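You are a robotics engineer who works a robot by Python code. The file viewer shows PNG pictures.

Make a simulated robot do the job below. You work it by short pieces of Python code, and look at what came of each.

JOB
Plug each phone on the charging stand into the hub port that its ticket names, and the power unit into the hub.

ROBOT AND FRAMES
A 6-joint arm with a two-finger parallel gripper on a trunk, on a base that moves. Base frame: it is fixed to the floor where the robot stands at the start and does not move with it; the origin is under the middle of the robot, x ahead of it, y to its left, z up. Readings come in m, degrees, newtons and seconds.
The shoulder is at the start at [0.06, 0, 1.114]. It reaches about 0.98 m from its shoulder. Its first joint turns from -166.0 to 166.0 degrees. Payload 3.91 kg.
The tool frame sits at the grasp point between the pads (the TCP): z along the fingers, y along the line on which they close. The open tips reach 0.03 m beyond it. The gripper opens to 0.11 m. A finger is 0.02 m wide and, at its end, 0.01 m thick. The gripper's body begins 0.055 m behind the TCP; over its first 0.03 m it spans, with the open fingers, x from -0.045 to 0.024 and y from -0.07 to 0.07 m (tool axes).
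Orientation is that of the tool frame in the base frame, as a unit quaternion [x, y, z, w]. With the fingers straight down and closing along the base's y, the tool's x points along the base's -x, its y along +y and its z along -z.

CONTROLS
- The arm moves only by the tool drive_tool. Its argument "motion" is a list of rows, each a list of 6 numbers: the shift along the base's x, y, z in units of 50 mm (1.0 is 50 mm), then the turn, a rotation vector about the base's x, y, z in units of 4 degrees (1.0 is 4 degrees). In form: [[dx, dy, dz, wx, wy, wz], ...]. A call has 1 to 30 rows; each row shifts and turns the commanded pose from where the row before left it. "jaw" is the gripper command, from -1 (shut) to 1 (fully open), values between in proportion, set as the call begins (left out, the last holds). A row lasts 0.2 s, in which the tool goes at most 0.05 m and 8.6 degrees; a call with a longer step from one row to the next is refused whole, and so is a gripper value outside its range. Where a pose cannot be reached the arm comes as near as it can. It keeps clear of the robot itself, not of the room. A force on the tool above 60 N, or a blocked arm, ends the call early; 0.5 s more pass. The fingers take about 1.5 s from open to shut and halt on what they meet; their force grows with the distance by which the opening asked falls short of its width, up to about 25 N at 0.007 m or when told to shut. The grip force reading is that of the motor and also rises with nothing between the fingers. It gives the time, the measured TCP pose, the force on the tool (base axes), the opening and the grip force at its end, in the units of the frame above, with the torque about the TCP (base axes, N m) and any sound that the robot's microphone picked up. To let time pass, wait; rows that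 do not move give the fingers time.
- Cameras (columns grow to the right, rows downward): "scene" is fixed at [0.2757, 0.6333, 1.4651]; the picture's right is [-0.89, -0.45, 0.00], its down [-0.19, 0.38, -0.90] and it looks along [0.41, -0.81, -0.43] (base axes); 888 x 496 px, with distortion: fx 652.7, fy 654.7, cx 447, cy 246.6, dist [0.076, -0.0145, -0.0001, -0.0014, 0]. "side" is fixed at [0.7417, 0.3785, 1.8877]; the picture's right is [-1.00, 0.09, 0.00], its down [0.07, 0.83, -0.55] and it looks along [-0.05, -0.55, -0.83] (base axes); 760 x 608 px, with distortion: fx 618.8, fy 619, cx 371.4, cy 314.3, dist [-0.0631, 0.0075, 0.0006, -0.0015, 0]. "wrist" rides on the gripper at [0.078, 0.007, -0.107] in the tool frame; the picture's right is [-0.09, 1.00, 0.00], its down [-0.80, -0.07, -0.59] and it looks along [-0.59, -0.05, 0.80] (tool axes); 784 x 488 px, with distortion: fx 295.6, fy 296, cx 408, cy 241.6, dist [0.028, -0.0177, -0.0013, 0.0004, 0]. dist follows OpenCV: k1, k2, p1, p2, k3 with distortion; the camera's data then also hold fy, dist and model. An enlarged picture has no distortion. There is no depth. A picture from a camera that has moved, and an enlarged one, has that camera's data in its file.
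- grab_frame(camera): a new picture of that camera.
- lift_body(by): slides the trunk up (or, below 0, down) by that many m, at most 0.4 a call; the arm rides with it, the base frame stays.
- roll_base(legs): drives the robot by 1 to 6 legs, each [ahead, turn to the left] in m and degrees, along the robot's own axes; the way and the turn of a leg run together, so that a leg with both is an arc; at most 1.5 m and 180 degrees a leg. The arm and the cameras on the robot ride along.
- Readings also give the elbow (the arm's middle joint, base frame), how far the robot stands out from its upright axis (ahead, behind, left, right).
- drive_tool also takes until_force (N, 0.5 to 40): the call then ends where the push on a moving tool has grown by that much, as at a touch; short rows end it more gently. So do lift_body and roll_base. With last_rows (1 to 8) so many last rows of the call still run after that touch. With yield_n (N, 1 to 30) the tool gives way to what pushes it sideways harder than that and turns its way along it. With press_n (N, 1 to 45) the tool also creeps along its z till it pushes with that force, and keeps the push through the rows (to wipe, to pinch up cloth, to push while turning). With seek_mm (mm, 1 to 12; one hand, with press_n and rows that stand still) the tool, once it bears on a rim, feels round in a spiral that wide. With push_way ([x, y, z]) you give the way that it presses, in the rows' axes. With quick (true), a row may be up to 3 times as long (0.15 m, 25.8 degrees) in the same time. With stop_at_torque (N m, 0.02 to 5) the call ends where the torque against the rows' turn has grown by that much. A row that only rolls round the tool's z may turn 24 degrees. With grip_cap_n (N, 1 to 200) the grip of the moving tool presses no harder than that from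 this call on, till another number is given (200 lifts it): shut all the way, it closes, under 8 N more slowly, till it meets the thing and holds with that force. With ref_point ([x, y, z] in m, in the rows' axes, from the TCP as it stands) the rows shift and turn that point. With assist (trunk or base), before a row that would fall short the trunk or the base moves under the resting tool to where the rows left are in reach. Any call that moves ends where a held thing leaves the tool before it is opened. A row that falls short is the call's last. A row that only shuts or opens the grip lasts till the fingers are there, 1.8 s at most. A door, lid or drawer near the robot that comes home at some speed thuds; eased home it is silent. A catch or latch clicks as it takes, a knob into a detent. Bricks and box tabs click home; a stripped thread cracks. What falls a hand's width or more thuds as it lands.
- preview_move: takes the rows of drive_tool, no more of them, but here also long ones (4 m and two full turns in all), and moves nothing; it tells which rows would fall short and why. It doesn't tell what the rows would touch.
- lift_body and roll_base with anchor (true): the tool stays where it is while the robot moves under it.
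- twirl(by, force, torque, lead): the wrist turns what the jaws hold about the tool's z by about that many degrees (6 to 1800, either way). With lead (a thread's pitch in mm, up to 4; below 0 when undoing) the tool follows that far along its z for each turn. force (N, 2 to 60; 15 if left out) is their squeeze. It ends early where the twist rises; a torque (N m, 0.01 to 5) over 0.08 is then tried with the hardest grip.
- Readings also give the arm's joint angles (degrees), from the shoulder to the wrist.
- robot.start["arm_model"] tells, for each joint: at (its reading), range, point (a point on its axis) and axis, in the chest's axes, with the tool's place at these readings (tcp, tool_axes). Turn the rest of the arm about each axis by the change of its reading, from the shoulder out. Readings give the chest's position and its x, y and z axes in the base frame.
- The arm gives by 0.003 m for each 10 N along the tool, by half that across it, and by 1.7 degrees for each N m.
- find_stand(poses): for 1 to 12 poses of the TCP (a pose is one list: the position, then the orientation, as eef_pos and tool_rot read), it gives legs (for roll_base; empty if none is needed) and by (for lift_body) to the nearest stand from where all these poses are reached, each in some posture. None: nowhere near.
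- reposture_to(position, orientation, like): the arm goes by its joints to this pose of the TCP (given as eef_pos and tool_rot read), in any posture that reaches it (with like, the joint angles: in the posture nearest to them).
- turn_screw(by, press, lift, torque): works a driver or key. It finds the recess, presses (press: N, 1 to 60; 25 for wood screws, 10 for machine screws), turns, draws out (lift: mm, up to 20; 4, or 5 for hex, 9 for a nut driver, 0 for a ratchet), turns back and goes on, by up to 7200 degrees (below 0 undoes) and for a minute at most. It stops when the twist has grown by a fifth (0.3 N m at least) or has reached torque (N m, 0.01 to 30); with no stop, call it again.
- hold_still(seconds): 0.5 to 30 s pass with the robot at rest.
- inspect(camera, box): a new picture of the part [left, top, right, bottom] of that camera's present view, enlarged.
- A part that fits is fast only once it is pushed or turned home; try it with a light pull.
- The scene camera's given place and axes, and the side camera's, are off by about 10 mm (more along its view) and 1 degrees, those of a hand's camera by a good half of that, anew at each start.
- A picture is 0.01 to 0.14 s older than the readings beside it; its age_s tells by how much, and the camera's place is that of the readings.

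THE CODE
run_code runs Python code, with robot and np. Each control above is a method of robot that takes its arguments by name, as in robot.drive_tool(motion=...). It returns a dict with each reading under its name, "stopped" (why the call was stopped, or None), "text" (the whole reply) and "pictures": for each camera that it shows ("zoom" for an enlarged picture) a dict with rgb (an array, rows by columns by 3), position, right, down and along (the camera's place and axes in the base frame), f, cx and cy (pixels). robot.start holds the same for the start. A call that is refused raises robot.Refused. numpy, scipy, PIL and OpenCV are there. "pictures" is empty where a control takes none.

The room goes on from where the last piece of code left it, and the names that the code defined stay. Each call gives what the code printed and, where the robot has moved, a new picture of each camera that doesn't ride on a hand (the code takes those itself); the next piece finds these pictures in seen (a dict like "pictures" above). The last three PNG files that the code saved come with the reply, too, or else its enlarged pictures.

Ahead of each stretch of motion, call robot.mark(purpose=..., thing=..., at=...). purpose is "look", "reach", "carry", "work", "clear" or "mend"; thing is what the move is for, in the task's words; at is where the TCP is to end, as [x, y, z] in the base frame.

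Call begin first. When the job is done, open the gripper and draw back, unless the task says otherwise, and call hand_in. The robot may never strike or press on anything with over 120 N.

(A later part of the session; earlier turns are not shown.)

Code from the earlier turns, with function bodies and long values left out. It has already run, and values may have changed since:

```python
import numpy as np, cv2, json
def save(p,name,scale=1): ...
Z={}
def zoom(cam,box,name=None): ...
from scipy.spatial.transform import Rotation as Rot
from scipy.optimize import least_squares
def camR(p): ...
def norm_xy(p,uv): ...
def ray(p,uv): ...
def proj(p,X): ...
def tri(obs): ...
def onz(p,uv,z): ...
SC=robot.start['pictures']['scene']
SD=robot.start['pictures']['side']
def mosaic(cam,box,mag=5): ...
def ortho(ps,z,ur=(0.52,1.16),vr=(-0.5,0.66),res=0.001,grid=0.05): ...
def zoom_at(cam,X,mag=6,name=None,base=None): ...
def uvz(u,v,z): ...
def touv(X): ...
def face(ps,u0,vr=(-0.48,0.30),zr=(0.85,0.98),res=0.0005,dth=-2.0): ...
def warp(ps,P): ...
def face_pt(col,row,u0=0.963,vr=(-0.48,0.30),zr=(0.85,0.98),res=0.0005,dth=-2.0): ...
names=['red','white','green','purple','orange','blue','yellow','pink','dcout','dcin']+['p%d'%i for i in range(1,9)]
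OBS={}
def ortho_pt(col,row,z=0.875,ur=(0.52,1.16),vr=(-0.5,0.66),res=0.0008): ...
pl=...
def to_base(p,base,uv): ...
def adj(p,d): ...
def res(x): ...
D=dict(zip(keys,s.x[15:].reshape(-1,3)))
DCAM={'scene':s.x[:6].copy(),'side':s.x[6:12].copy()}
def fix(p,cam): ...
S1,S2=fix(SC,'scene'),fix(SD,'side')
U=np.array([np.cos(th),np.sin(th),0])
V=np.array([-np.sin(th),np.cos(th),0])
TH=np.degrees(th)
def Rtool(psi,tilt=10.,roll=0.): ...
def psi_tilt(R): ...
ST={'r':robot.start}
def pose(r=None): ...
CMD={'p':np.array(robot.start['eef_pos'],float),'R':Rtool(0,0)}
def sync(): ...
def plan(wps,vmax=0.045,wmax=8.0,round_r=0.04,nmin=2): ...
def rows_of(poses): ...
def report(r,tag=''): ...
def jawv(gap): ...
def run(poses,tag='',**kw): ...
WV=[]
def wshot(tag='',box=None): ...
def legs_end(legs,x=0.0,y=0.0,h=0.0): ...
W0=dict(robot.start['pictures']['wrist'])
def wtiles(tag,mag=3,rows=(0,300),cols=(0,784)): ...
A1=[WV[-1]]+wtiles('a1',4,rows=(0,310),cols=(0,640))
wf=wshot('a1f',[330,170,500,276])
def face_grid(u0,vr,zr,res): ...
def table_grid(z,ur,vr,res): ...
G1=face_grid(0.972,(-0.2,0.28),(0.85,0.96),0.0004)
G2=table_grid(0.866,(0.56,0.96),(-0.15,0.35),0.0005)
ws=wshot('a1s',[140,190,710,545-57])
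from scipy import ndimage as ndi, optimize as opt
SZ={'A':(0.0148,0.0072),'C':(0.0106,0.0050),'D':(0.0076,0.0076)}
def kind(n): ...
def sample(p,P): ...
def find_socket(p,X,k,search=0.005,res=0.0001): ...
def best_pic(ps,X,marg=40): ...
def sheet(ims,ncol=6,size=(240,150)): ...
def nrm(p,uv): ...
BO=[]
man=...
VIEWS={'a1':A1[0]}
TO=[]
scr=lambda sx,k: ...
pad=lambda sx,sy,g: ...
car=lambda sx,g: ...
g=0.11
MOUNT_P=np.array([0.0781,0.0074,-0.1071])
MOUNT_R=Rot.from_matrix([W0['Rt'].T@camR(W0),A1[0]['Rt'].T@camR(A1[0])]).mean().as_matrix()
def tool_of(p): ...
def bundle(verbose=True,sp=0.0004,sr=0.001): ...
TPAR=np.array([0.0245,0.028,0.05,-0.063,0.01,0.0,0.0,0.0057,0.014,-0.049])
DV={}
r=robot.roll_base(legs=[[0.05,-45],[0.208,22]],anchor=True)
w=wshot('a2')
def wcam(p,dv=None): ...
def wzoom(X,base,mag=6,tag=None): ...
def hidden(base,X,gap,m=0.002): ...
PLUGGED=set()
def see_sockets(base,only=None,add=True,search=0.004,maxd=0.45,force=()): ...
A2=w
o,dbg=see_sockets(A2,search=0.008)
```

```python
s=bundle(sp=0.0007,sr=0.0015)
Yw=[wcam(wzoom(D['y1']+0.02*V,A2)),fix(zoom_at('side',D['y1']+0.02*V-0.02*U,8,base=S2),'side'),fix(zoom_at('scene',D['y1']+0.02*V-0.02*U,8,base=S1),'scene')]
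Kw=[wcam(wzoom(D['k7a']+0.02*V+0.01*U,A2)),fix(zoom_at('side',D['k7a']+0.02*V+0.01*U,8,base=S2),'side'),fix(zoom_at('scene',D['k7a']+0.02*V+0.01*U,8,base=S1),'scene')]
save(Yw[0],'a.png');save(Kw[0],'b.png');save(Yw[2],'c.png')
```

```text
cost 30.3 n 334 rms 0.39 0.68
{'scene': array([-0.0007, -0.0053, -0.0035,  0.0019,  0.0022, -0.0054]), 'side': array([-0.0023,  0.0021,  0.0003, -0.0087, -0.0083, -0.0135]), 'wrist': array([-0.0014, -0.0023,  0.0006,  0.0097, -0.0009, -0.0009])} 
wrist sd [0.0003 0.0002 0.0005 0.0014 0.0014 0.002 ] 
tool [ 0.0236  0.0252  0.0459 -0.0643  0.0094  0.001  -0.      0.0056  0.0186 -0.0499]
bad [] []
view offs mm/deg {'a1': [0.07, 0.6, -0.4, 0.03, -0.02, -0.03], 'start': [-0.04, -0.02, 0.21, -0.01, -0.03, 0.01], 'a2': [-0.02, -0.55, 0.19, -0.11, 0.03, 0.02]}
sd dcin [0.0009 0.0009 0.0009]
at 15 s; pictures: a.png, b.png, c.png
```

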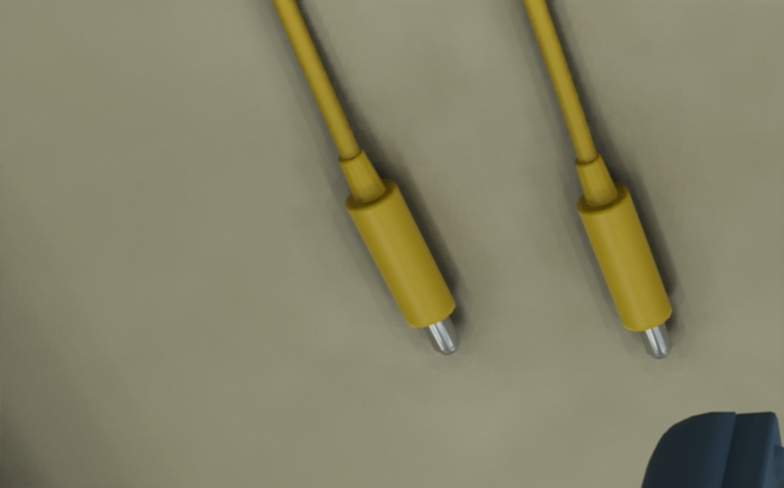

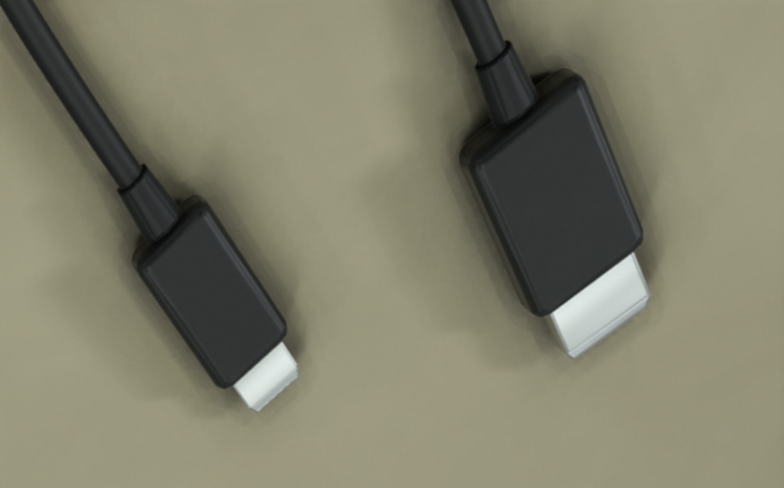

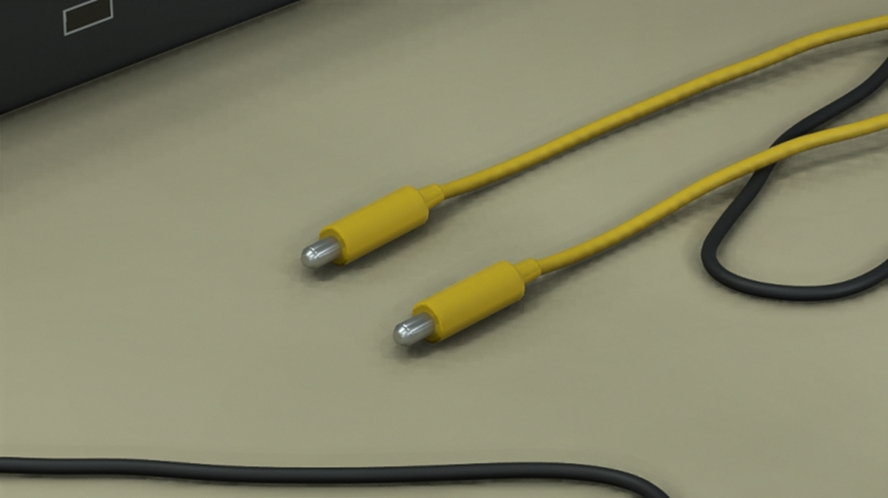

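```python
from scipy.spatial import ConvexHull
def fib(n):
    k=np.arange(n)+0.5;z=1-2*k/n;a=np.pi*(1+5**.5)*k;return np.c_[np.sqrt(1-z*z)*np.cos(a),np.sqrt(1-z*z)*np.sin(a),z]
SPH=fib(150);CIR=np.c_[np.cos(np.arange(48)*np.pi/24),np.sin(np.arange(48)*np.pi/24)]
SG=np.array([[a,b] for a in(-1,1) for b in(-1,1)],float)
# dims: L,W,H,r, tip length, tip W, tip H, chamfer length, chamfer depth
DIM={'A':np.array([26,17,9,1.5,10,12,4.5,2,0.7])*1e-3,'C':np.array([22,12,7,1.5,7,8.3,2.6,2,0.6])*1e-3,'D':np.array([26,11,11,0.6,9,5.5,5.5,2,1.0])*1e-3}
def parts_of(k,d):
    L,W,H,r,tl,tw,thh,cl,cd=d
    ring=lambda x,rad: np.c_[np.full(48,x),CIR*rad]
    rect=lambda x,w,h: np.c_[np.full(4,x),SG*[w/2,h/2]]
    if k=='D':
        body=np.vstack([ring(-L,W/2-r),ring(-L+r,W/2),ring(-r,W/2),ring(0,W/2-r)])
        tip=np.vstack([ring(0,tw/2),ring(tl-cl,tw/2),ring(tl,tw/2-cd)])
    else:
        body=np.sign(SPH)*[L/2-r,W/2-r,H/2-r]+SPH*r-[L/2,0,0]
        body=np.vstack([body]+[np.array([sx*(L/2-r)-L/2,sy*(W/2-r),sz*(H/2-r)])+r*np.array(e) for sx in(-1,1) for sy in(-1,1) for sz in(-1,1) for e in([sx,0,0],[0,sy,0],[0,0,sz],[0,sy*.707,sz*.707],[sx*.707,0,sz*.707],[sx*.707,sy*.707,0])])
        tip=np.vstack([rect(0,tw,thh),rect(tl-cl,tw,thh),rect(tl,tw-2*cd,thh-2*cd)])
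    boot=np.vstack([ring(-L,0.0033),ring(-L-0.009,0.0026),ring(-L-0.016,0.0024)])
    return body,tip,boot
def Rplug(a): return Rot.from_euler('ZYX',[a[0],-a[1],a[2]],degrees=True).as_matrix()  # yaw, nose-up, roll
def pj(p,P):
    if 'dist' in p: return proj(p,P)
    c=(P-p['position'])@p.setdefault('_R',camR(p)) if False else (P-p['position'])@np.array([p['right'],p['down'],p['along']]).T
    return c[:,:2]/c[:,2:]*p['f']+[p['cx'],p['cy']]
def finger_polys(p,tp,tR,gap):
    out=[]
    for s in(-1,1):
        for z0,z1,t,w in((0.008,0.03,0.0105,0.0102),(-0.055,0.008,0.017,0.0115)):
            P=np.array([[x,s*y,z] for x in(-w,w) for y in(gap/2,gap/2+t) for z in(z0,z1)])
            q=pj(p,tp+P@tR.T);out.append(q[ConvexHull(q).vertices].astype(np.float32))
    return out
def fit_plug(k,pics,x0,free=(0,1,2,3),fit_dims=(),prior=None,iters=(4,2.5,1.5,0.8,0.6),use=('body','tip'),occ=None,draw=True,signed=True):
    """x = [x,y,z,yaw,pitch,roll] of the centre of the body's front face"""
    x=np.array(x0,float);d=DIM[k].copy();free=list(free);fd=list(fit_dims)
    sc=np.array([1e-3]*3+[1,1,1.])
    ims=[ndi.gaussian_filter(p['rgb'].astype(np.float32),(1,1,0)) for p in pics]
    for rng in iters:
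        E=[]
        for ci,(p,im) in enumerate(zip(pics,ims)):
            ps=parts_of(k,d);R=Rplug(x[3:]);uv=[pj(p,x[:3]+q@R.T) for q in ps];hs=[ConvexHull(u).vertices for u in uv]
            polys=[u[h].astype(np.float32) for u,h in zip(uv,hs)]
            ppm=p['f']/((x[:3]-p['position'])@np.array(p['along']))*1e-3
            for pi,nm in enumerate(('body','tip')):
                if nm not in use: continue
                h=hs[pi];P=uv[pi][h];Q=np.roll(P,-1,0);ln=np.linalg.norm(Q-P,axis=1);cs=np.r_[0,np.cumsum(ln)]
                others=[polys[j] for j in range(3) if j!=pi]+(occ[ci] if occ else [])
                for s_ in np.arange(0,cs[-1],max(2.5,0.6*ppm)):
                    i=min(np.searchsorted(cs,s_,'right')-1,len(h)-1);t=(s_-cs[i])/ln[i];c=P[i]+(Q[i]-P[i])*t
                    n=np.array([Q[i,1]-P[i,1],P[i,0]-Q[i,0]])/ln[i]
                    if any(cv2.pointPolygonTest(o,(float(c[0]),float(c[1])),True)>-0.5*ppm for o in others): continue
                    r_=(rng if nm=='body' else min(rng,1.5 if 'body' in use else rng))*ppm;ss=np.arange(-r_-1,r_+1.01,0.5);pts=c+ss[:,None]*n
                    if pts.min()<1 or pts[:,0].max()>im.shape[1]-2 or pts[:,1].max()>im.shape[0]-2: continue
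                    pr=np.stack([ndi.map_coordinates(im[...,ch],[pts[:,1],pts[:,0]],order=1) for ch in range(3)],-1);g=np.gradient(pr,axis=0)
                    if nm=='body' and signed: f_=(g[:,2]-g[:,0]) if k=='D' else g.mean(1)
                    else: f_=np.linalg.norm(g,axis=1)/1.7+2*np.abs(g[:,2]-g[:,0])
                    j=np.argmax((f_*(1-0.3*(ss/r_)**2))[2:-2])+2
                    if f_[j]<1.2: continue
                    den=f_[j-1]-2*f_[j]+f_[j+1];off=ss[j]+(np.clip(0.5*(f_[j-1]-f_[j+1])/den,-1,1)*0.5 if den<0 else 0)
                    E.append((ci,pi,h[i],h[(i+1)%len(h)],t,*n,*(c+off*n),1/max(1.0,0.1*ppm)))
        E=np.array(E)
        if len(E)<8: print('few edges');return x,d,None
        I=E[:,:4].astype(int)
        def f(q):
            xx=x.copy();xx[free]+=q[:len(free)]*sc[free];dd=d.copy();dd[fd]+=q[len(free):]*1e-3
            ps=parts_of(k,dd);R=Rplug(xx[3:]);r=np.zeros(len(E))
            for ci,p in enumerate(pics):
                for pi in(0,1):
                    m=(I[:,0]==ci)&(I[:,1]==pi)
                    if not m.any(): continue
                    u=pj(p,xx[:3]+ps[pi]@R.T);c=u[I[m,2]]*(1-E[m,4:5])+u[I[m,3]]*E[m,4:5]
                    r[m]=((c-E[m,7:9])*E[m,5:7]).sum(1)*E[m,9]
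            pr_=[(dd-DIM[k])[fd]/0.001]
            if prior is not None: pr_.append(((xx-prior[0])/prior[1])*3)
            return np.concatenate([r]+pr_)
        s=least_squares(f,np.zeros(len(free)+len(fd)),loss='cauchy' if rng<2 else 'soft_l1',f_scale=1.0 if rng<2 else 2.0,diff_step=None,x_scale=1.0)
        x[free]+=s.x[:len(free)]*sc[free];d[fd]+=s.x[len(free):]*1e-3
    out=[]
    r=s.fun[:len(E)];info='edges %s inl %.2f'%(np.bincount(I[:,0],minlength=len(pics)).tolist(),(abs(r)<1.5).mean())
    for ci,p in enumerate(pics):
        ps=parts_of(k,d);R=Rplug(x[3:]);uv=[pj(p,x[:3]+q@R.T) for q in ps[:2]];al=np.vstack(uv);c=(al.min(0)+al.max(0))/2;hw=max((al.max(0)-al.min(0)).max()*0.7,30);S=170/hw
        im=cv2.warpAffine(p['rgb'],np.array([[S,0,170-S*c[0]],[0,S,170-S*c[1]]]),(340,340),flags=cv2.INTER_CUBIC)
        im=(255*(im/255.)**0.7).astype(np.uint8)
        for u in uv:
            for q in u[ConvexHull(u).vertices][None]: cv2.polylines(im,[np.round(((q-c)*S+170)*16).astype(np.int32)],True,(255,0,0),1,cv2.LINE_AA,4)
        out.append(im)
    return x,d,dict(info=info,img=np.hstack(out))
def guess(joint,k,ang):
    a=np.radians(ang+TH);return np.r_[joint+np.array([np.cos(a),np.sin(a),0])*(DIM[k][0]+0.008),ang+TH,0,0]
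def show(x): return np.r_[touv(x[:3]),x[3]-TH,x[4:]]
PL={};ims=[]
for n,k,ang,pics in(('y1','D',97,Yw),('y2','D',95,Yw),('k7a','A',126,Kw),('k7c','C',128,Kw)):
    x,d,o=fit_plug(k,pics,guess(D[n],k,ang),free=(0,1,2,3))
    x,d,o=fit_plug(k,pics,x,free=(0,1,2,3,4)+((5,) if k!='D' else ()),fit_dims=range(9),iters=(2,1.5,1,0.8,0.5,0.5))
    PL[n]=x;DIM[k]=d;print(n,show(x),np.round(d*1000,2),o['info']);ims.append(o['img'])
save(np.vstack(ims[1:]),'a.png')
```

```text
y1 [ 0.8611  0.0432  0.8658 96.4822  1.0304  0.    ] [25.8   9.8  11.   -0.01  7.85  3.03  5.5   1.71  0.61] edges [125, 109, 103] inl 0.95
y2 [ 0.82    0.0494  0.8658 95.0619  1.0029  0.    ] [25.79  9.86 11.    0.03  7.92  2.6   5.5   1.62  0.34] edges [122, 110, 104] inl 0.96
k7a [  0.6206  -0.0494   0.8644 123.4823   1.2126  -0.8533] [27.16 16.08  9.35  3.11  9.04 11.03  7.2   2.96  0.59] edges [143, 135, 110] inl 0.87
k7c [  0.6671  -0.0452   0.864  128.0033  -0.9733   0.2695] [23.67 11.77  6.99  1.88  6.57  8.2   0.66  1.77  0.74] edges [124, 105, 80] inl 0.98
at 15 s; pictures: a.png
```

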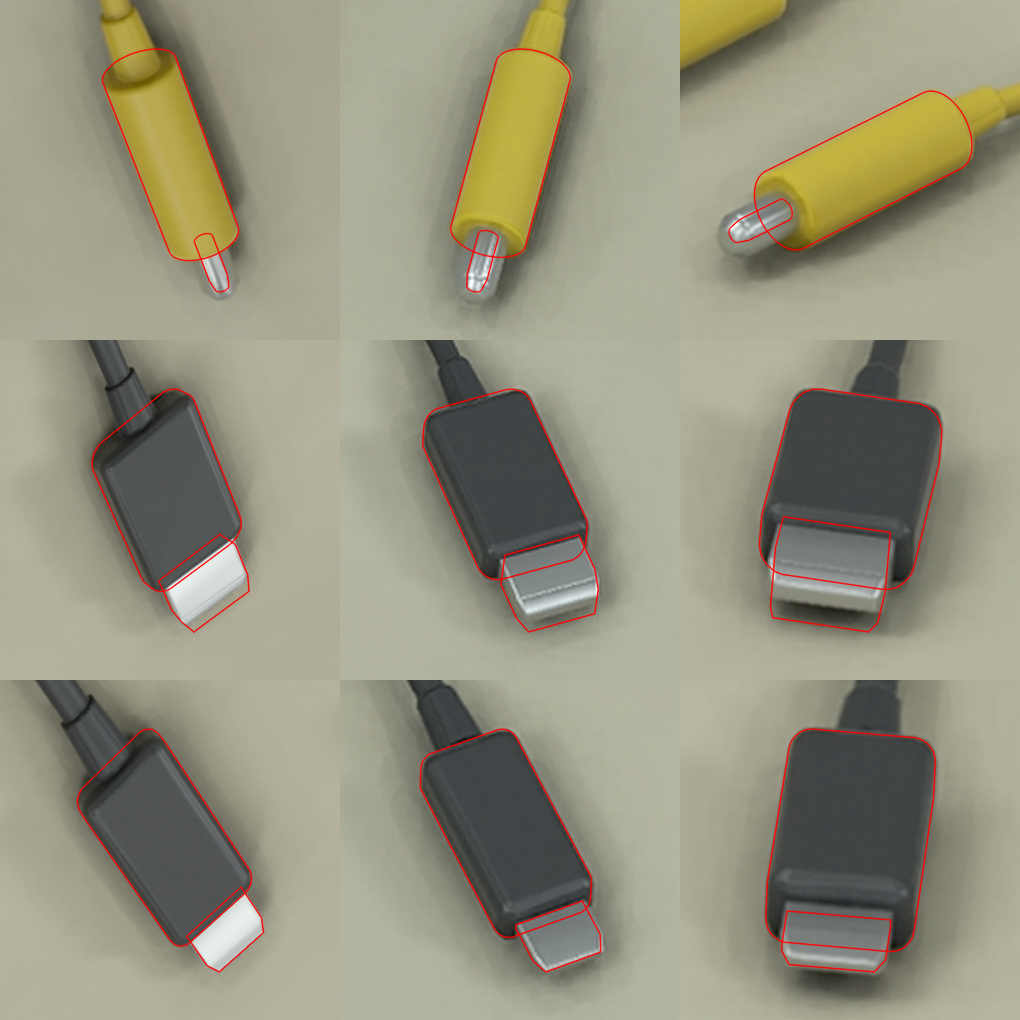

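```python
DIM={'A':np.array([26,16,8,1.4,9.5,12,4.5,2.2,0.8])*1e-3,'C':np.array([23.5,12,6.5,1.4,6.6,8.3,2.5,1.8,0.7])*1e-3,'D':np.array([25.9,9.9,9.9,0.3,9.3,5.5,5.5,2.2,1.2])*1e-3}
ANG={'k1a':-85,'k1c':-85,'k2a':46,'k2c':46,'k3a':-39,'k3c':-41,'k4a':-103,'k4c':-112,'k5a':-86,'k5c':-87,'k6a':-75,'k6c':-79,'k7a':124,'k7c':128,'k8a':-96,'k8c':-96,'y1':96.5,'y2':95}
def pk(n): return 'D' if n[0]=='y' else n[2].upper()
def fixed_pics(X,mag=8,cams=('side','scene')):
    return [fix(zoom_at(c,X,mag,base=fix({'side':SD,'scene':SC}[c],c)),c) for c in cams]
ims=[];FP0={}
for n in ANG:
    k=pk(n);x0=guess(D[n],k,ANG[n]);x0[2]=0.8607+DIM[k][2]/2
    pics=FP0[n]=fixed_pics(x0[:3])
    x,d,o=fit_plug(k,pics,x0,free=(0,1,2,3),use=('body',))
    x2,d,o2=fit_plug(k,pics,x,free=(0,1,2,3,4),fit_dims=(0,1,2),use=('body',),iters=(1,0.6,0.5))
    PL[n]=x;print(n,show(x),np.round(d[:3]*1000,2),round(x2[4],1),o['info']);ims.append(o['img'])
save(sheet(ims,3,(500,250)),'a.png')
```

```text
k1a [  1.0721   0.3452   0.864  -82.5455   0.       0.    ] [25.43 14.98  9.03] -0.5 edges [109, 102] inl 0.74
k1c [  1.0343   0.3411   0.8639 -82.4792   0.       0.    ] [23.36 11.03  8.1 ] -0.3 edges [91, 87] inl 0.79
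k2a [ 0.9207  0.2921  0.8639 45.3582  0.      0.    ] [25.45 14.96  9.03] 0.6 edges [106, 99] inl 0.86
k2c [ 0.9475  0.2653  0.8639 45.5642  0.      0.    ] [23.35 10.91  8.01] 0.2 edges [91, 86] inl 0.84
k3a [  0.8523   0.2854   0.8636 -40.8013   0.       0.    ] [24.32 15.65 10.21] -0.6 edges [105, 84] inl 0.78
k3c [  0.8263   0.2576   0.8639 -41.9668   0.       0.    ] [23.26 11.72  6.63] -0.9 edges [86, 69] inl 0.83
k4a [   0.7263    0.2056    0.8639 -105.4956    0.        0.    ] [24.92 15.06 10.24] -0.6 edges [104, 97] inl 0.76
k4c [   0.6897    0.2169    0.8643 -110.61      0.        0.    ] [23.04 11.24  8.7 ] -0.1 edges [89, 86] inl 0.90
k5a [  0.6662   0.1254   0.8638 -86.2836   0.       0.    ] [25.04 15.35  9.04] -0.2 edges [104, 92] inl 0.78
k5c [  0.6283   0.1207   0.8637 -86.7491   0.       0.    ] [22.9  11.57  7.87] -0.0 edges [87, 76] inl 0.75
k6a [  0.9021  -0.3013   0.8639 -74.6755   0.       0.    ] [24.97 17.47  7.42] 0.4 edges [42, 65] inl 0.69
k6c [  0.8607  -0.303    0.8677 -77.141    0.       0.    ] [17.3  13.48  4.82] 17.8 edges [7, 56] inl 0.79
k7a [  0.6205  -0.0496   0.8643 123.5944   0.       0.    ] [25.46 15.58  7.77] 1.1 edges [95, 81] inl 0.88
k7c [  0.667   -0.0451   0.8643 127.7882   0.       0.    ] [23.37 11.54  6.85] -0.3 edges [79, 64] inl 0.94
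k8a [   0.6921   -0.4133    0.8638 -100.0904    0.        0.    ] [25.42 15.23  9.18] -0.7 edges [76, 80] inl 0.74
k8c [  0.6548  -0.4044   0.8642 -99.7422   0.       0.    ] [23.16 11.67  6.31] 0.5 edges [65, 68] inl 1.00
y1 [ 0.8611  0.0435  0.8656 96.0156  0.      0.    ] [26.28  9.74  9.9 ] 0.1 edges [87, 85] inl 1.00
y2 [ 0.82    0.0495  0.8656 94.6574  0.      0.    ] [26.34  9.75  9.9 ] 0.2 edges [88, 85] inl 1.00
at 15 s; pictures: a.png
```

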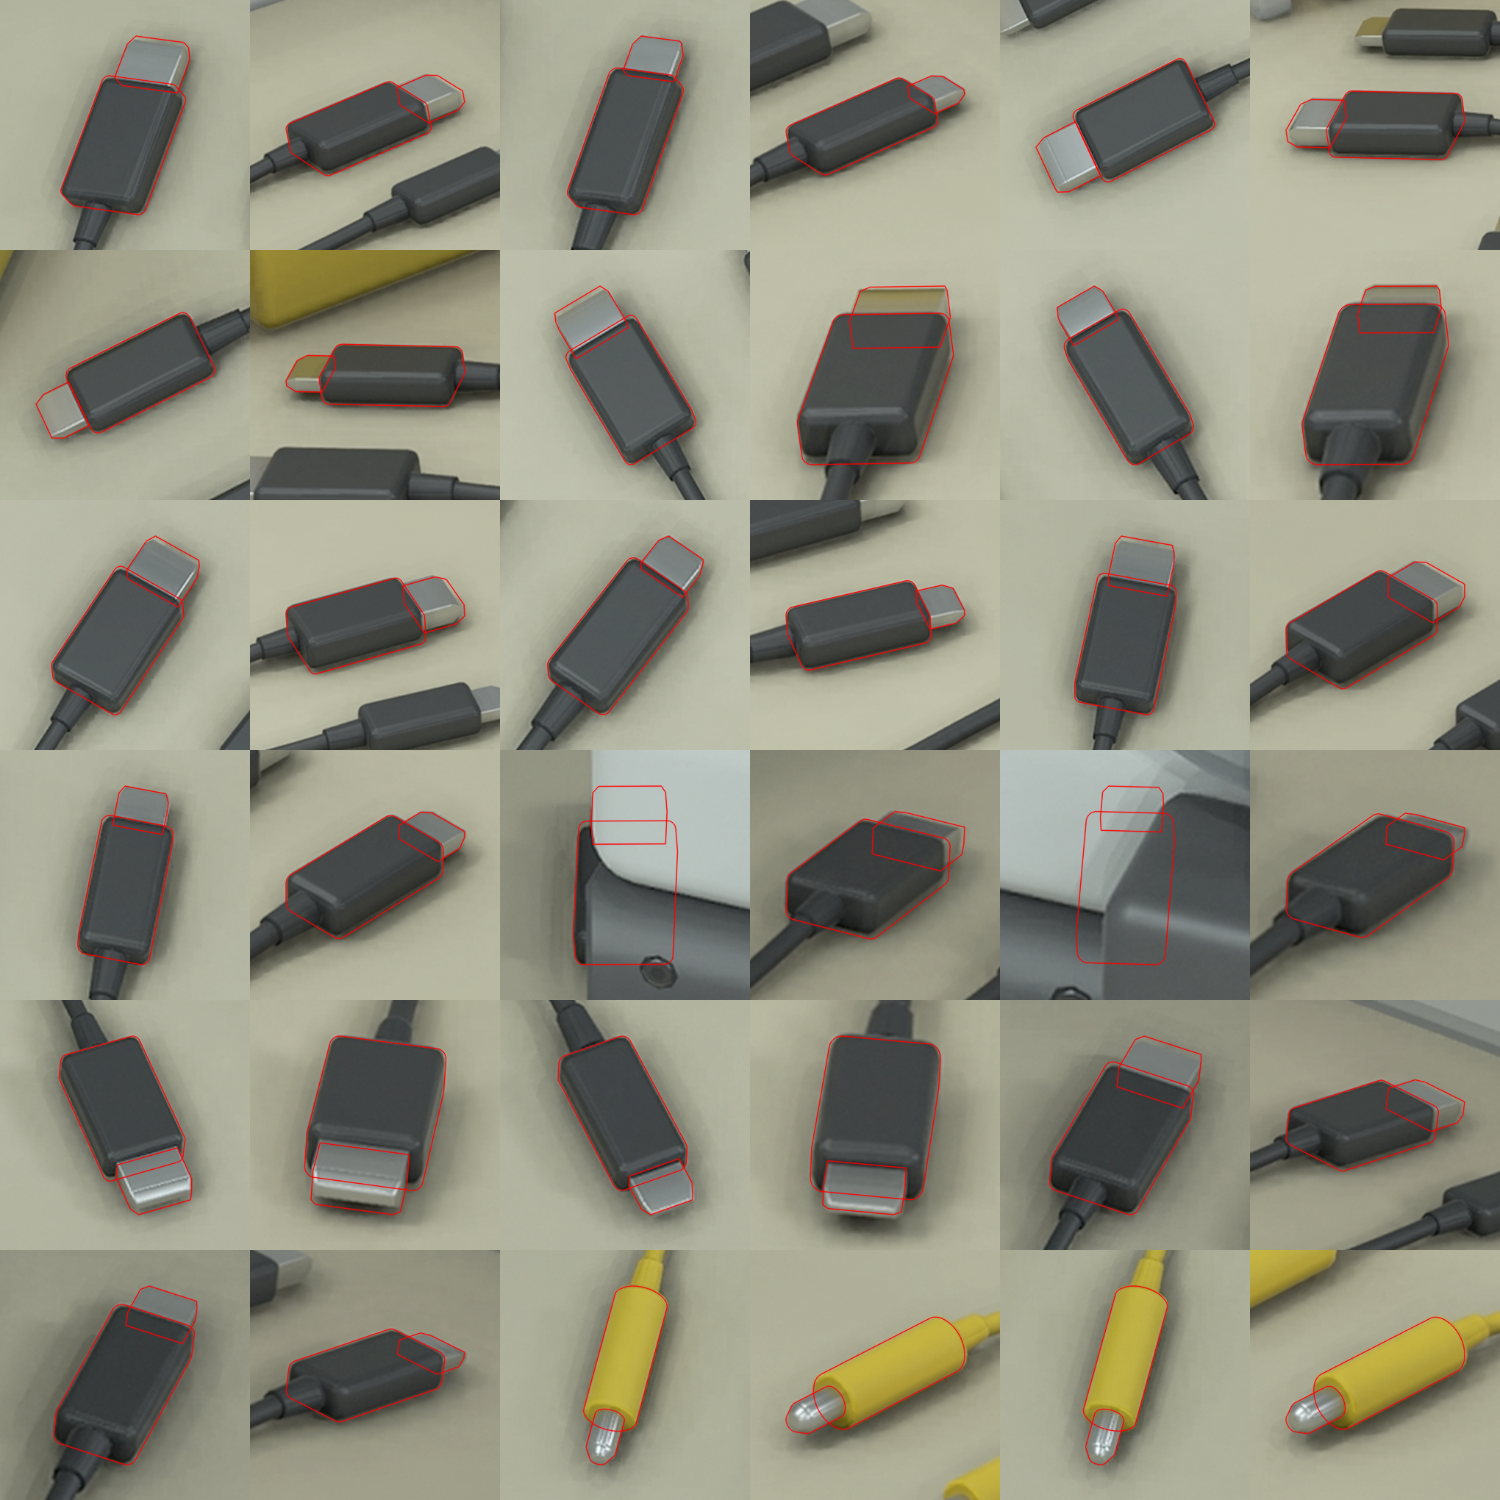

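```python
ZT=0.8606;TILT=10.
GS={'A':0.0148,'C':0.0137,'D':0.0148}
def dirv(psi): return np.array([np.cos(np.radians(psi)),np.sin(np.radians(psi)),0])
def grasp_pose(x,k,clear=0.0008):
    p=x[:3]-dirv(x[3])*(GS[k]+0.03*np.sin(np.radians(TILT)));p[2]=ZT+clear+0.03*np.cos(np.radians(TILT))+0.01*np.sin(np.radians(TILT));return p
REC=[];CNT=[0]
def view(tag=None):
    CNT[0]+=1;w=wshot(tag or 'v%d'%CNT[0]);tp,tR=tool_of(w)
    REC.append(dict(tag=w['tag'],cmd=CMD['p'].copy(),cmdR=CMD['R'].copy(),eef=pose()[0],eefR=pose()[1],cam=tp,camR=tR,j=ST['r'].get('joint angles'),F=ST['r']['contact_force']))
    print(w['tag'],'cam-cmd mm',np.round(touv(tp-CMD['p'])*1000,1),'rot deg',np.round(touv(np.degrees(Rot.from_matrix(tR@CMD['R'].T).as_rotvec())),2))
    return w
x=PL['y1'];g=grasp_pose(x,'D')
robot.mark(purpose='reach',thing='yellow power cable plug',at=g.tolist())
r=run(plan([(g+[0,0,0.07],x[3],TILT),(g+[0,0,0.022],x[3],TILT)]),'pre y1',jaw=jawv(0.022))
w=view()
o,dbg=see_sockets(w)
pw=wcam(wzoom(x[:3]-0.01*dirv(x[3]),w,5))
x2,d,o=fit_plug('D',[pw],x,free=(0,1,3),use=('body',));print(show(x),show(x2),o['info'])
save(w,'w.png');save(o['img'],'a.png')
```

```text
pre y1 t=17.1 uvz [0.8612 0.0225 0.917 ] psi/tilt/roll [95.96 10.08 -0.03] err mm [-2.1 -1.1  2.3] F [-0.1 -0.4 -0.7] gap 0.0222 grip 0.0 stop: None
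    joints allow a turn about the tool's z of: [270.0, -60.0]
v1 cam-cmd mm [-1.5 -1.6  3.2] rot deg [ 0.04 -0.03 -0.1 ]
   purple dv,dz mm [ 0.28 -0.46] score 0.68
   dcin dv,dz mm [ 1.9  -1.16] score 0.54
   p1 dv,dz mm [ 0.97 -1.17] score 0.83
   p2 dv,dz mm [ 0.19 -1.13] score 0.85
[ 0.8611  0.0435  0.8656 96.0156  0.      0.    ] [ 0.8599  0.043   0.8656 96.0561  0.      0.    ] edges [93] inl 0.94
at 17 s; pictures: scene, side, w.png, a.png
```

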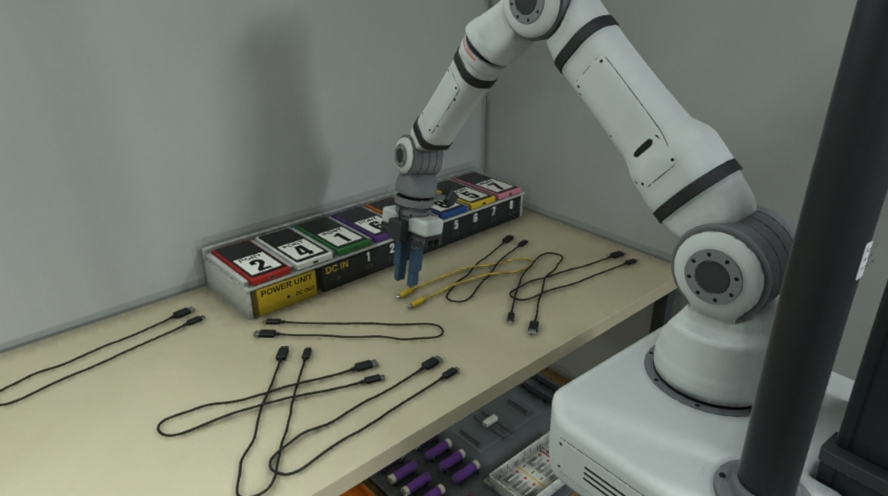

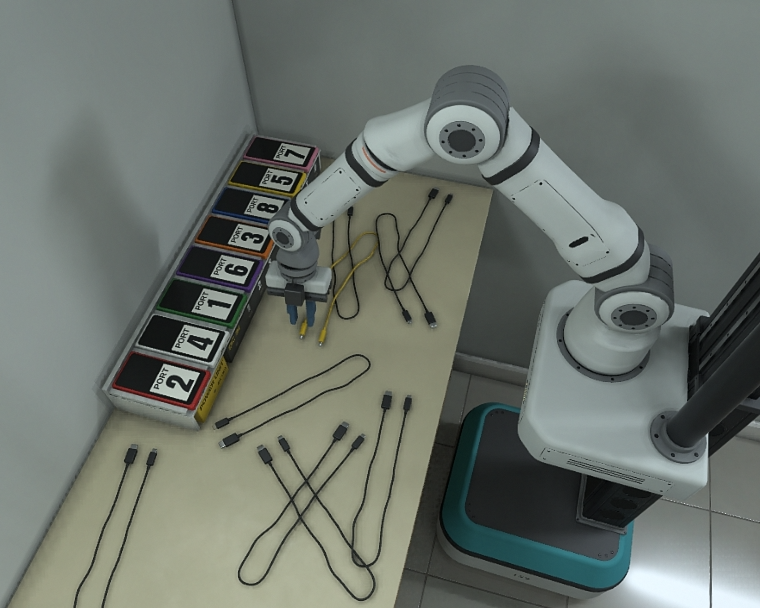

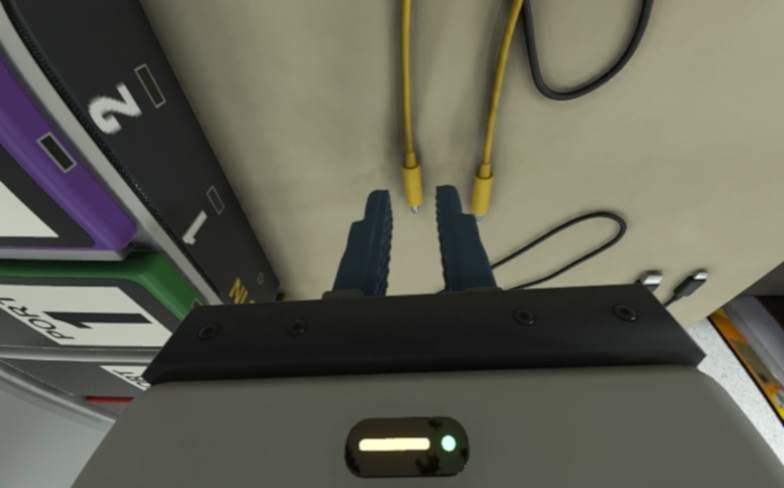

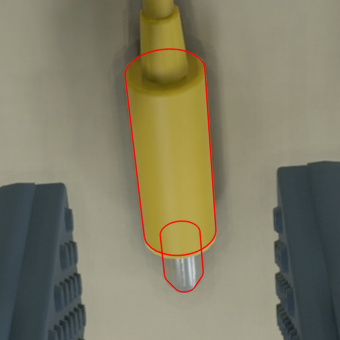

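```python
def find_screw(p,X,ex,ey,search=0.003,res=0.0001,rad=0.0028):
    n=int((rad+search)/res)+3;a,b=np.meshgrid(np.arange(-n,n+1)*res,np.arange(-n,n+1)*res)
    im,ok=sample(p,X+a[...,None]*ex+b[...,None]*ey)
    if not ok.all(): return None
    g=im.mean(-1);g=ndi.gaussian_filter(g,1.5)-ndi.gaussian_filter(g,20)
    t=int(rad/res);aa,bb=np.meshgrid(np.arange(-t,t+1),np.arange(-t,t+1));rr=np.hypot(aa,bb)
    cc=lambda I,M: cv2.matchTemplate(I.astype(np.float32),M.astype(np.float32),cv2.TM_CCORR)
    al=rr<=t;N=al.sum();s=cc(g,al);tot=cc(g*g,al)-s*s/N
    bet=sum(cc(g,(rr>=r0)&(rr<r0+3)&al)**2/((rr>=r0)&(rr<r0+3)&al).sum() for r0 in range(0,t,3))-s*s/N
    sc=bet/(tot+N*2);i,j=np.unravel_index(np.argmax(sc),sc.shape)
    Y=X+(j+t-n)*res*ex+(i+t-n)*res*ey
    dbg=np.clip(im*2.5,0,255).astype(np.uint8).copy();cv2.drawMarker(dbg,(int(j+t),int(i+t)),(255,0,0),0,10,1)
    return dict(uv=proj(p,Y)[0],X=Y,score=float(sc[i,j]),dbg=dbg)
def see_screws(base,add=True,cams=('scene','side')):
    c=wcam(base);tp,tR=c['tp'],c['tR'];dbg=[]
    for cam in cams:
        B=fix({'scene':SC,'side':SD}[cam],cam);d=B['position']-tp;d/=np.linalg.norm(d);cs=d@tR[:,0]
        if abs(cs)<0.25: continue
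        sx=np.sign(cs);p=fix(zoom_at(cam,tp+tR@[0,0,-0.05],6,base=B),cam)
        for k in(-2,-1,1,2):
            f_=scr(sx,k);X=tp+tR@f_(TPAR);o=find_screw(p,X,tR[:,1],tR[:,2])
            if o is None: continue
            dbg.append(o['dbg']);print('  ',cam,k,np.round((o['X']-X)@tR*1000,1)[1:],'%.2f'%o['score'])
            if add and o['score']>0.35: VIEWS[base['tag']]=base;TO.append((cam,base['tag'],f_,nrm(p,o['uv']),1.2/3800))
    return dbg
dbg=see_screws(w);save(sheet(dbg,8,(150,150)),'a.png')
```

```text
scene -2 [-0.6  1.1] 0.53
   scene -1 [2.1 2.6] 0.03
   scene 1 [-1.3  0.6] 0.55
   scene 2 [-1.3  0.6] 0.61
   side -2 [-1.2  0.1] 0.42
   side -1 [-1.2 -0.4] 0.47
   side 1 [-1.2 -0.1] 0.37
   side 2 [-1.3  0.4] 0.42
at 17 s; pictures: a.png
```

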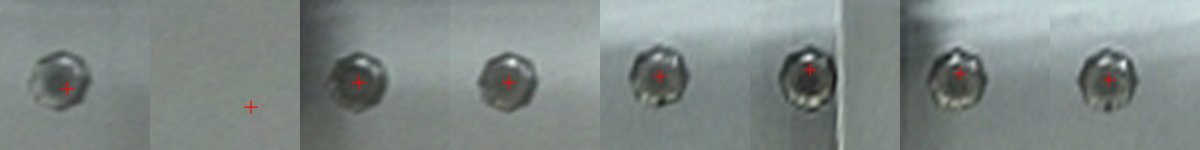

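```python
def find_screw(p,X,ex,ey,search=0.003,res=0.0001,rad=0.0028):
    n=int((rad+search)/res)+3;a,b=np.meshgrid(np.arange(-n,n+1)*res,np.arange(-n,n+1)*res)
    im,ok=sample(p,X+a[...,None]*ex+b[...,None]*ey)
    if not ok.all(): return None
    g=ndi.gaussian_filter(im.mean(-1),1.2);gy,gx=np.gradient(g);m=np.hypot(gx,gy)+1e-6;w=m/(m+0.4)
    c2=(gx*gx-gy*gy)/m/m*w;s2=2*gx*gy/m/m*w
    t=int(rad/res);aa,bb=np.meshgrid(np.arange(-t,t+1),np.arange(-t,t+1));rr=np.hypot(aa,bb);an=np.arctan2(bb,aa);ring=np.exp(-((rr-23.5)/1.5)**2);ring/=ring.sum()
    cc=lambda I,M: cv2.matchTemplate(I.astype(np.float32),M.astype(np.float32),cv2.TM_CCORR)
    sc=(cc(c2,ring*np.cos(2*an))+cc(s2,ring*np.sin(2*an))+cc(gx/m*w,ring*np.cos(an))+cc(gy/m*w,ring*np.sin(an)))/2
    i,j=np.unravel_index(np.argmax(sc),sc.shape)
    Y=X+(j+t-n)*res*ex+(i+t-n)*res*ey
    dbg=np.clip(im*2.5,0,255).astype(np.uint8).copy();cv2.circle(dbg,(int(j+t),int(i+t)),27,(255,0,0),1)
    return dict(uv=proj(p,Y)[0],X=Y,score=float(sc[i,j]),dbg=dbg)
TO[:]=[o for o in TO if o[1]!='v1']
dbg=see_screws(w);save(sheet(dbg,8,(150,150)),'a.png')
s=bundle(sp=0.0007,sr=0.0015)
c=wcam(w);print('true-cmd',np.round(touv(c['tp']-CMD['p'])*1000,2))
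x2,d,o=fit_plug('D',[wcam(WV[-1])],x,free=(0,1,3),use=('body',));print(show(x),show(x2),o['info'])
for k in ('dcin','p1','red'): print(k,touv(D[k]))
```

```text
scene -2 [-1.2  0.5] 0.60
   scene -1 [0.6 1.5] 0.10
   scene 1 [-1.3  0.6] 0.72
   scene 2 [-1.3  0.6] 0.85
   side -2 [-1.3  0.2] 0.65
   side -1 [-1.3  0.3] 0.58
   side 1 [-1.5  0.6] 0.53
   side 2 [-1.3  0.5] 0.65
cost 32.1 n 362 rms 0.39 0.6
{'scene': array([-0.0013, -0.0069, -0.0039,  0.002 ,  0.0021, -0.0047]), 'side': array([-0.0032,  0.001 , -0.0006, -0.0085, -0.0082, -0.0128]), 'wrist': array([-0.0016, -0.0024,  0.0008,  0.0095, -0.0009, -0.0014])} 
wrist sd [0.0003 0.0002 0.0005 0.0013 0.0012 0.0018] 
tool [ 0.0234  0.0252  0.0459 -0.0641  0.0094  0.001  -0.      0.0056  0.0183 -0.0497]
bad [] []
view offs mm/deg {'a1': [-0.34, 0.67, -0.29, 0.02, -0.01, -0.03], 'start': [0.12, -0.02, 0.22, -0.01, -0.03, 0.01], 'a2': [-0.42, -0.51, 0.31, -0.11, 0.04, 0.02], 'v1': [0.71, -0.08, -0.22, 0.03, -0.01, 0.0]}
sd dcin [0.0007 0.0006 0.0007]
true-cmd [-0.82 -1.38  2.96]
[ 0.8611  0.0435  0.8656 96.0156  0.      0.    ] [ 0.8605  0.0432  0.8656 96.0912  0.      0.    ] edges [93] inl 0.94
dcin [0.9694 0.1034 0.8809]
p1 [0.9691 0.0324 0.8809]
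red [0.9699 0.2331 0.9298]
at 17 s; pictures: a.png
```

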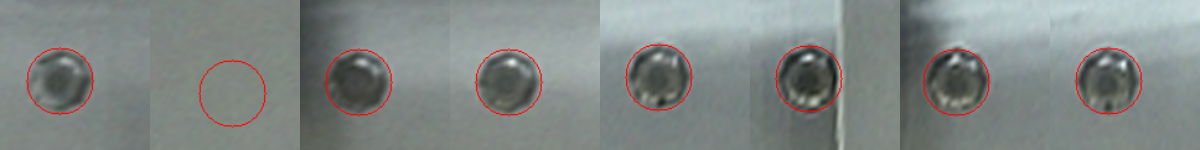

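```python
def adopt(w):
    c=wcam(w);CMD['p']=c['tp'].copy()
adopt(w);x=x2;g=grasp_pose(x,'D')
r=run(plan([(g,x[3],TILT)],vmax=0.008),'down y1',until_force=3)
print(r['torque'])
r=run([(CMD['p'],CMD['R'])],'close',jaw=-1)
w=view()
dbg=see_screws(w);o,dbg2=see_sockets(w)
save(wzoom(x[:3]-0.01*dirv(x[3]),w,4),'a.png');save(zoom_at('scene',x[:3],8,base=S1),'b.png')
```

```text
down y1 t=18.6 uvz [0.8646 0.0233 0.8918] psi/tilt/roll [95.96 10.08 -0.03] err mm [ 2.  -0.1 -0.9] F [0.1 0.3 1.5] gap 0.0221 grip 0.2 stop: None
    joints allow a turn about the tool's z of: [280.0, -60.0]
[-0.02, -0.02, -0.02]
close t=19.4 uvz [0.8643 0.023  0.8918] psi/tilt/roll [95.8   9.91 -0.04] err mm [ 1.6 -0.3 -0.9] F [-1.7 -0.   3.1] gap 0.0086 grip 25.4 stop: None
    mean force: [-0.6, 0.02, 2.78] | joints allow a turn about the tool's z of: [280.0, -60.0]
v2 cam-cmd mm [ 1.   1.5 -2.2] rot deg [-0.05  0.08 -0.14]
   scene -2 [ 0.7 -2.6] 0.66
   scene -1 [-2.3  1.8] 0.09
   scene 1 [ 0.5 -2.4] 0.80
   scene 2 [ 0.4 -2.4] 0.85
   side -2 [ 0.2 -3. ] 0.62
   side -1 [ 0.1 -3.1] 0.55
   side 1 [-0.  -2.8] 0.49
   side 2 [ 0.  -2.7] 0.55
   p1 dv,dz mm [ 1.12 -2.39] score 0.84
   p2 dv,dz mm [ 0.92 -2.3 ] score 0.84
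at 19 s; pictures: scene, side, a.png, b.png
```

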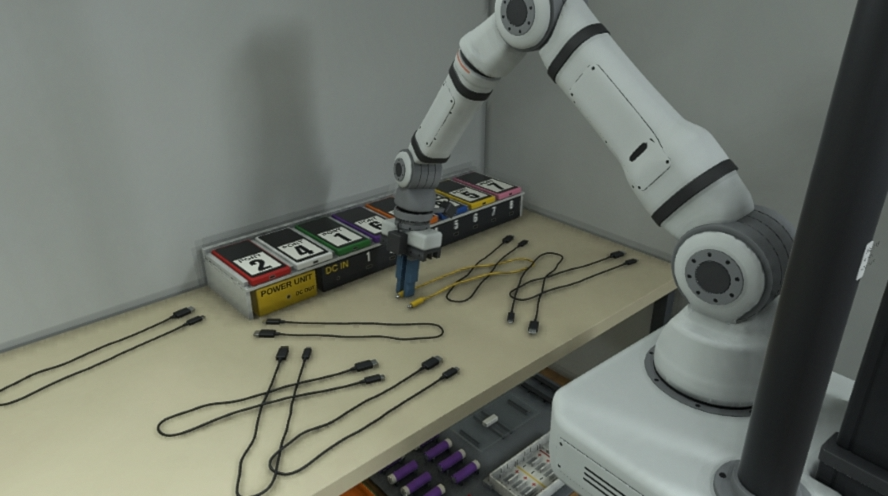

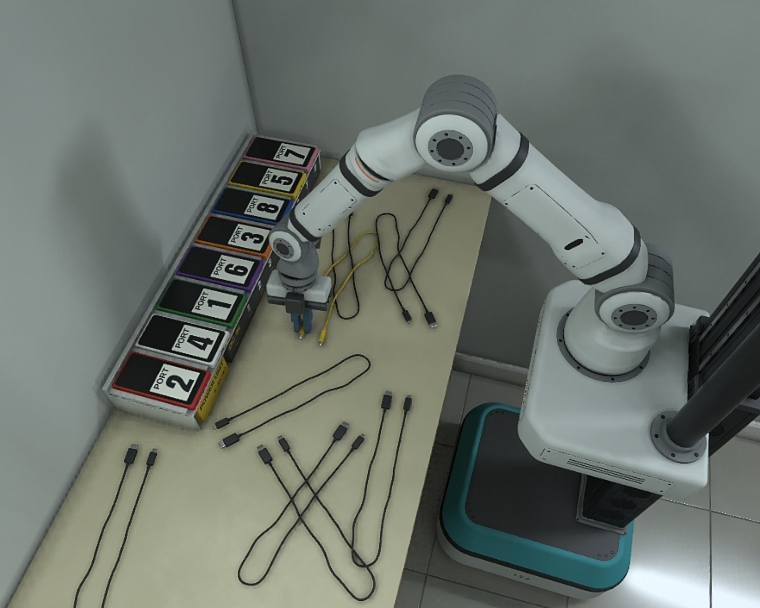

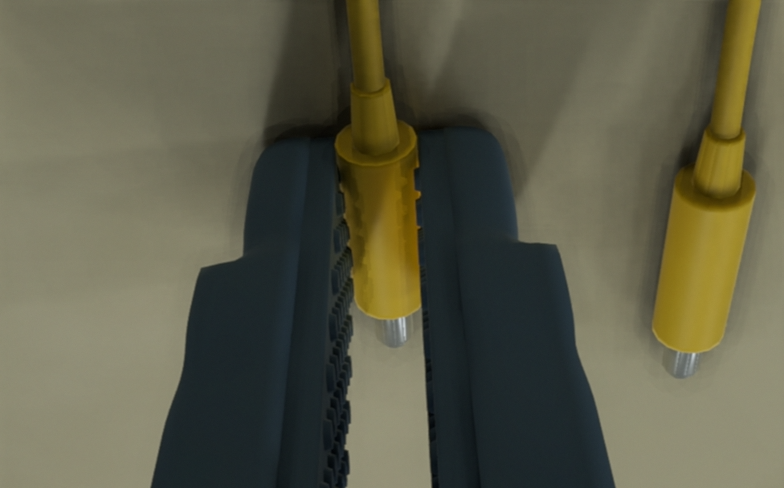

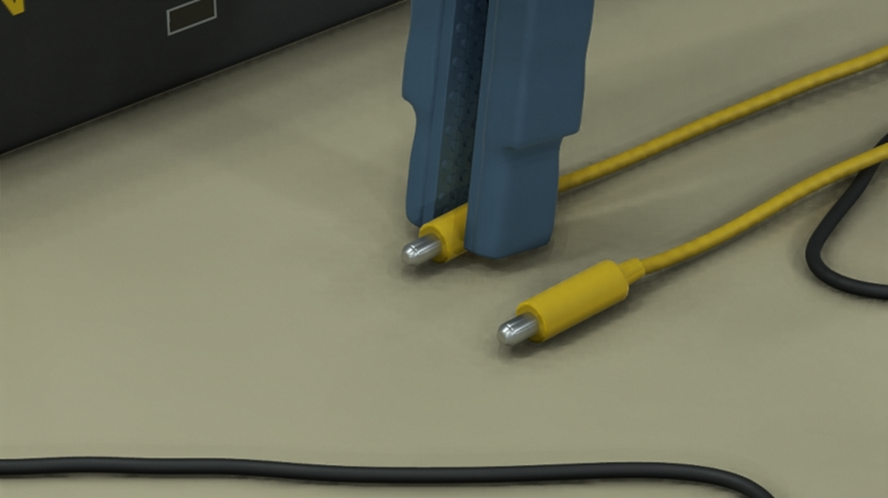

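```python
s=bundle(sp=0.0011,sr=0.002)
def stats():
    for q in REC[-12:]:
        if q['tag'] in VIEWS:
            c=wcam(VIEWS[q['tag']]);print(q['tag'],'true-cmd',np.round(touv(c['tp']-q['cmd'])*1000,1),'true-eef',np.round(touv(c['tp']-q['eef'])*1000,1),'true-cam',np.round(touv(c['tp']-q['cam'])*1000,1),'rot true-cmd',np.round(touv(np.degrees(Rot.from_matrix(c['tR']@q['cmdR'].T).as_rotvec())),2))
stats()
def plug_in_tool(x,c): return (x[:3]-c['tp'])@c['tR'],c['tR'].T@Rplug(x[3:])
def plug_world(h,tp,tR):
    R=tR@h[1];e=Rot.from_matrix(R).as_euler('ZYX',degrees=True);return np.r_[tp+tR@h[0],e[0],-e[1],e[2]]
def hshow(h):
    R0=Rtool(0,TILT);return np.r_[np.round(R0@h[0]*1000,2),np.round(plug_world(h,np.zeros(3),R0)[3:],2)]
def fit_held(k,w,x0,cams=('scene','side'),free=(0,1,2,3,4),psig=(0.002,0.002,0.001,2,2,2),use=('body','tip'),iters=(1.5,1,0.6,0.5),signed=True):
    c=wcam(w);gap=ST['r']['finger_gap']
    pics=[wcam(wzoom(x0[:3]-0.006*dirv(x0[3]),w,6))]+fixed_pics(x0[:3],8,cams)
    occ=[finger_polys(p,c['tp'],c['tR'],gap+0.001) for p in pics]
    x,d,o=fit_plug(k,pics,x0,free=free,prior=(x0.copy(),np.array(psig)),use=use,occ=occ,iters=iters,signed=signed)
    h=plug_in_tool(x,c);print('plug',show(x),'in hand',hshow(h),o and o['info']);return x,h,o
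x0=x.copy();x0[2]=ZT+0.005
xh,HELD,o=fit_held('D',w,x0,use=('body',));save(cv2.resize(o['img'],None,fx=1.4,fy=1.4),'a.png')
```

```text
cost 32.2 n 386 rms 0.38 0.55
{'scene': array([-0.0022, -0.0061, -0.0037,  0.0021,  0.0025, -0.004 ]), 'side': array([-0.0036,  0.002 , -0.0002, -0.0085, -0.0081, -0.0121]), 'wrist': array([-0.0016, -0.0024,  0.0007,  0.0094, -0.0007, -0.0017])} 
wrist sd [0.0003 0.0002 0.0005 0.0013 0.0013 0.0018] 
tool [ 0.0234  0.0252  0.0459 -0.0642  0.0094  0.001  -0.      0.0056  0.0183 -0.0495]
bad [] []
view offs mm/deg {'a1': [-0.3, 0.91, -0.67, 0.01, 0.0, -0.03], 'start': [-0.17, -0.07, 0.39, -0.02, -0.04, 0.02], 'a2': [-0.39, -0.28, -0.02, -0.13, 0.06, 0.03], 'v1': [0.88, 0.16, -0.88, 0.02, 0.0, 0.01], 'v2': [0.1, -0.62, 1.35, 0.04, -0.04, -0.01]}
sd dcin [0.0008 0.0007 0.0008]
v1 true-cmd [-0.7 -1.1  2.3] true-eef [ 1.3  0.  -0. ] true-cam [ 0.8  0.5 -0.9] rot true-cmd [ 0.06 -0.02 -0.09]
v2 true-cmd [ 1.3  0.9 -0.8] true-eef [-0.3  1.3  0.1] true-cam [ 0.3 -0.5  1.3] rot true-cmd [ 0.    0.06 -0.15]
plug [ 0.8618  0.0437  0.8656 96.2889  2.561   0.    ] in hand [ 19.48   0.09 -26.3    0.35   2.55  -0.06] edges [8, 15, 19] inl 0.95
at 19 s; pictures: a.png
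```

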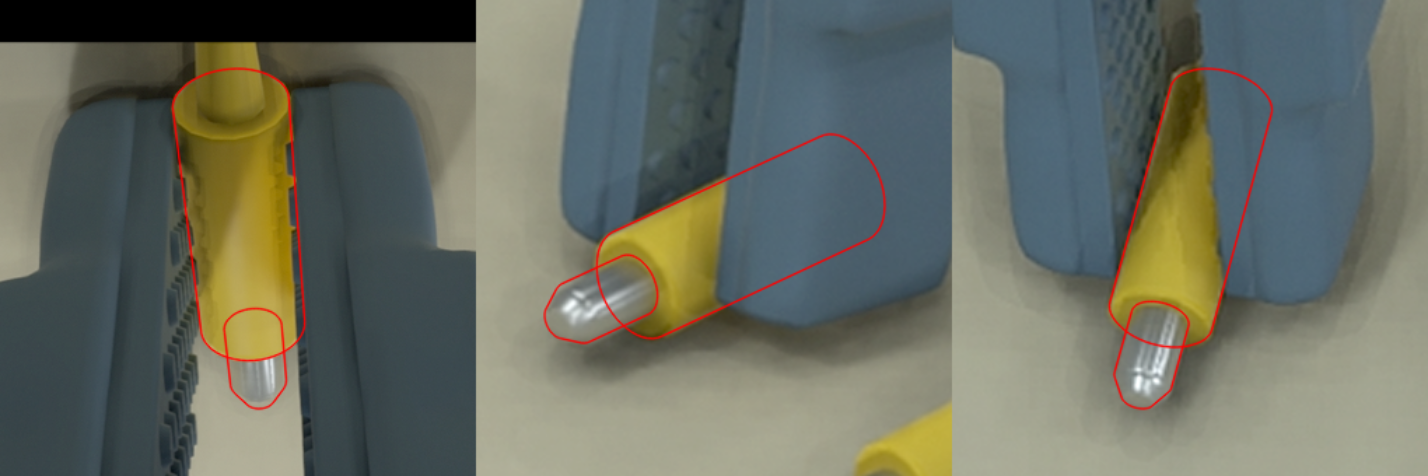

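```python
xh,HELD,o=fit_held('D',w,x0,use=('body',),free=(0,1,2,3))
def face_heading():
    H=np.array([D[n] for n in names[9:]]);d=H[0]-H[-1];return np.degrees(np.arctan2(d[1],d[0]))-90
PSI=face_heading();NRM=dirv(PSI);print('face',PSI)
def tool_for(h,front,yaw=None):
    """tool pose that puts the held plug level, facing the stand, with its body's front at `front`"""
    R=Rplug([PSI if yaw is None else yaw,0,0])@h[1].T;ps,ti,ro=psi_tilt(R)
    return front-Rtool(ps,ti,ro)@h[0],ps,ti,ro
def pre_insert(h,k,n,d=0.006): return tool_for(h,D[n]-NRM*(DIM[k][4]+d))
adopt(w)
tp,ps,ti,ro=pre_insert(HELD,'D','dcin');print(touv(tp),ps,ti,ro)
robot.mark(purpose='carry',thing='yellow power cable plug to hub DC IN',at=tp.tolist())
p0=CMD['p'];a0=psi_tilt(CMD['R'])[0]
r=run(plan([(p0+[0,0,0.035],a0-8,TILT),(tp-NRM*0.035+[0,0,0.012],ps+5,ti),(tp,ps,ti,0)],round_r=0.025),'to dcin')
w=view();save(w,'w.png')
dbg=see_screws(w);o,dbg2=see_sockets(w)
save(wzoom(D['dcin']-0.008*NRM,w,6),'a.png');save(zoom_at('scene',D['dcin']-0.02*NRM,8,base=S1),'b.png')
```

```text
plug [ 0.8618  0.0437  0.8654 96.1947  0.      0.    ] in hand [ 19.52   0.06 -26.48   0.25  -0.01  -0.06] edges [9, 14, 18] inl 0.95
face -21.475744411163916
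[0.9347 0.104  0.9066] -21.724423626011323 10.00729519384941 0.05957565047074227
to dcin t=23.1 uvz [0.9348 0.1025 0.9046] psi/tilt/roll [-0.56 10.13  0.2 ] err mm [ 0.1 -1.5 -2. ] F [-0.   0.3 -0.2] gap 0.0085 grip 25.2 stop: None
    joints allow a turn about the tool's z of: [150.0, -190.0]
v3 cam-cmd mm [-0.9 -2.5 -1.3] rot deg [ 0.14 -0.12 -0.14]
   scene -2 [-2.6 -1.1] 0.29
   scene -1 [ 3.2 -1.6] 0.31
   scene 1 [ 2.9 -1.5] 0.60
   scene 2 [ 2.9 -1.5] 0.54
   dcout dv,dz mm [-1.88 -1.27] score 0.79
   p1 dv,dz mm [-2.73 -1.47] score 0.86
   p2 dv,dz mm [-3.17 -1.56] score 0.85
   p3 dv,dz mm [-3.67 -1.64] score 0.84
   p4 dv,dz mm [-4.25 -1.74] score 0.71
at 23 s; pictures: scene, side, w.png, a.png, b.png
```

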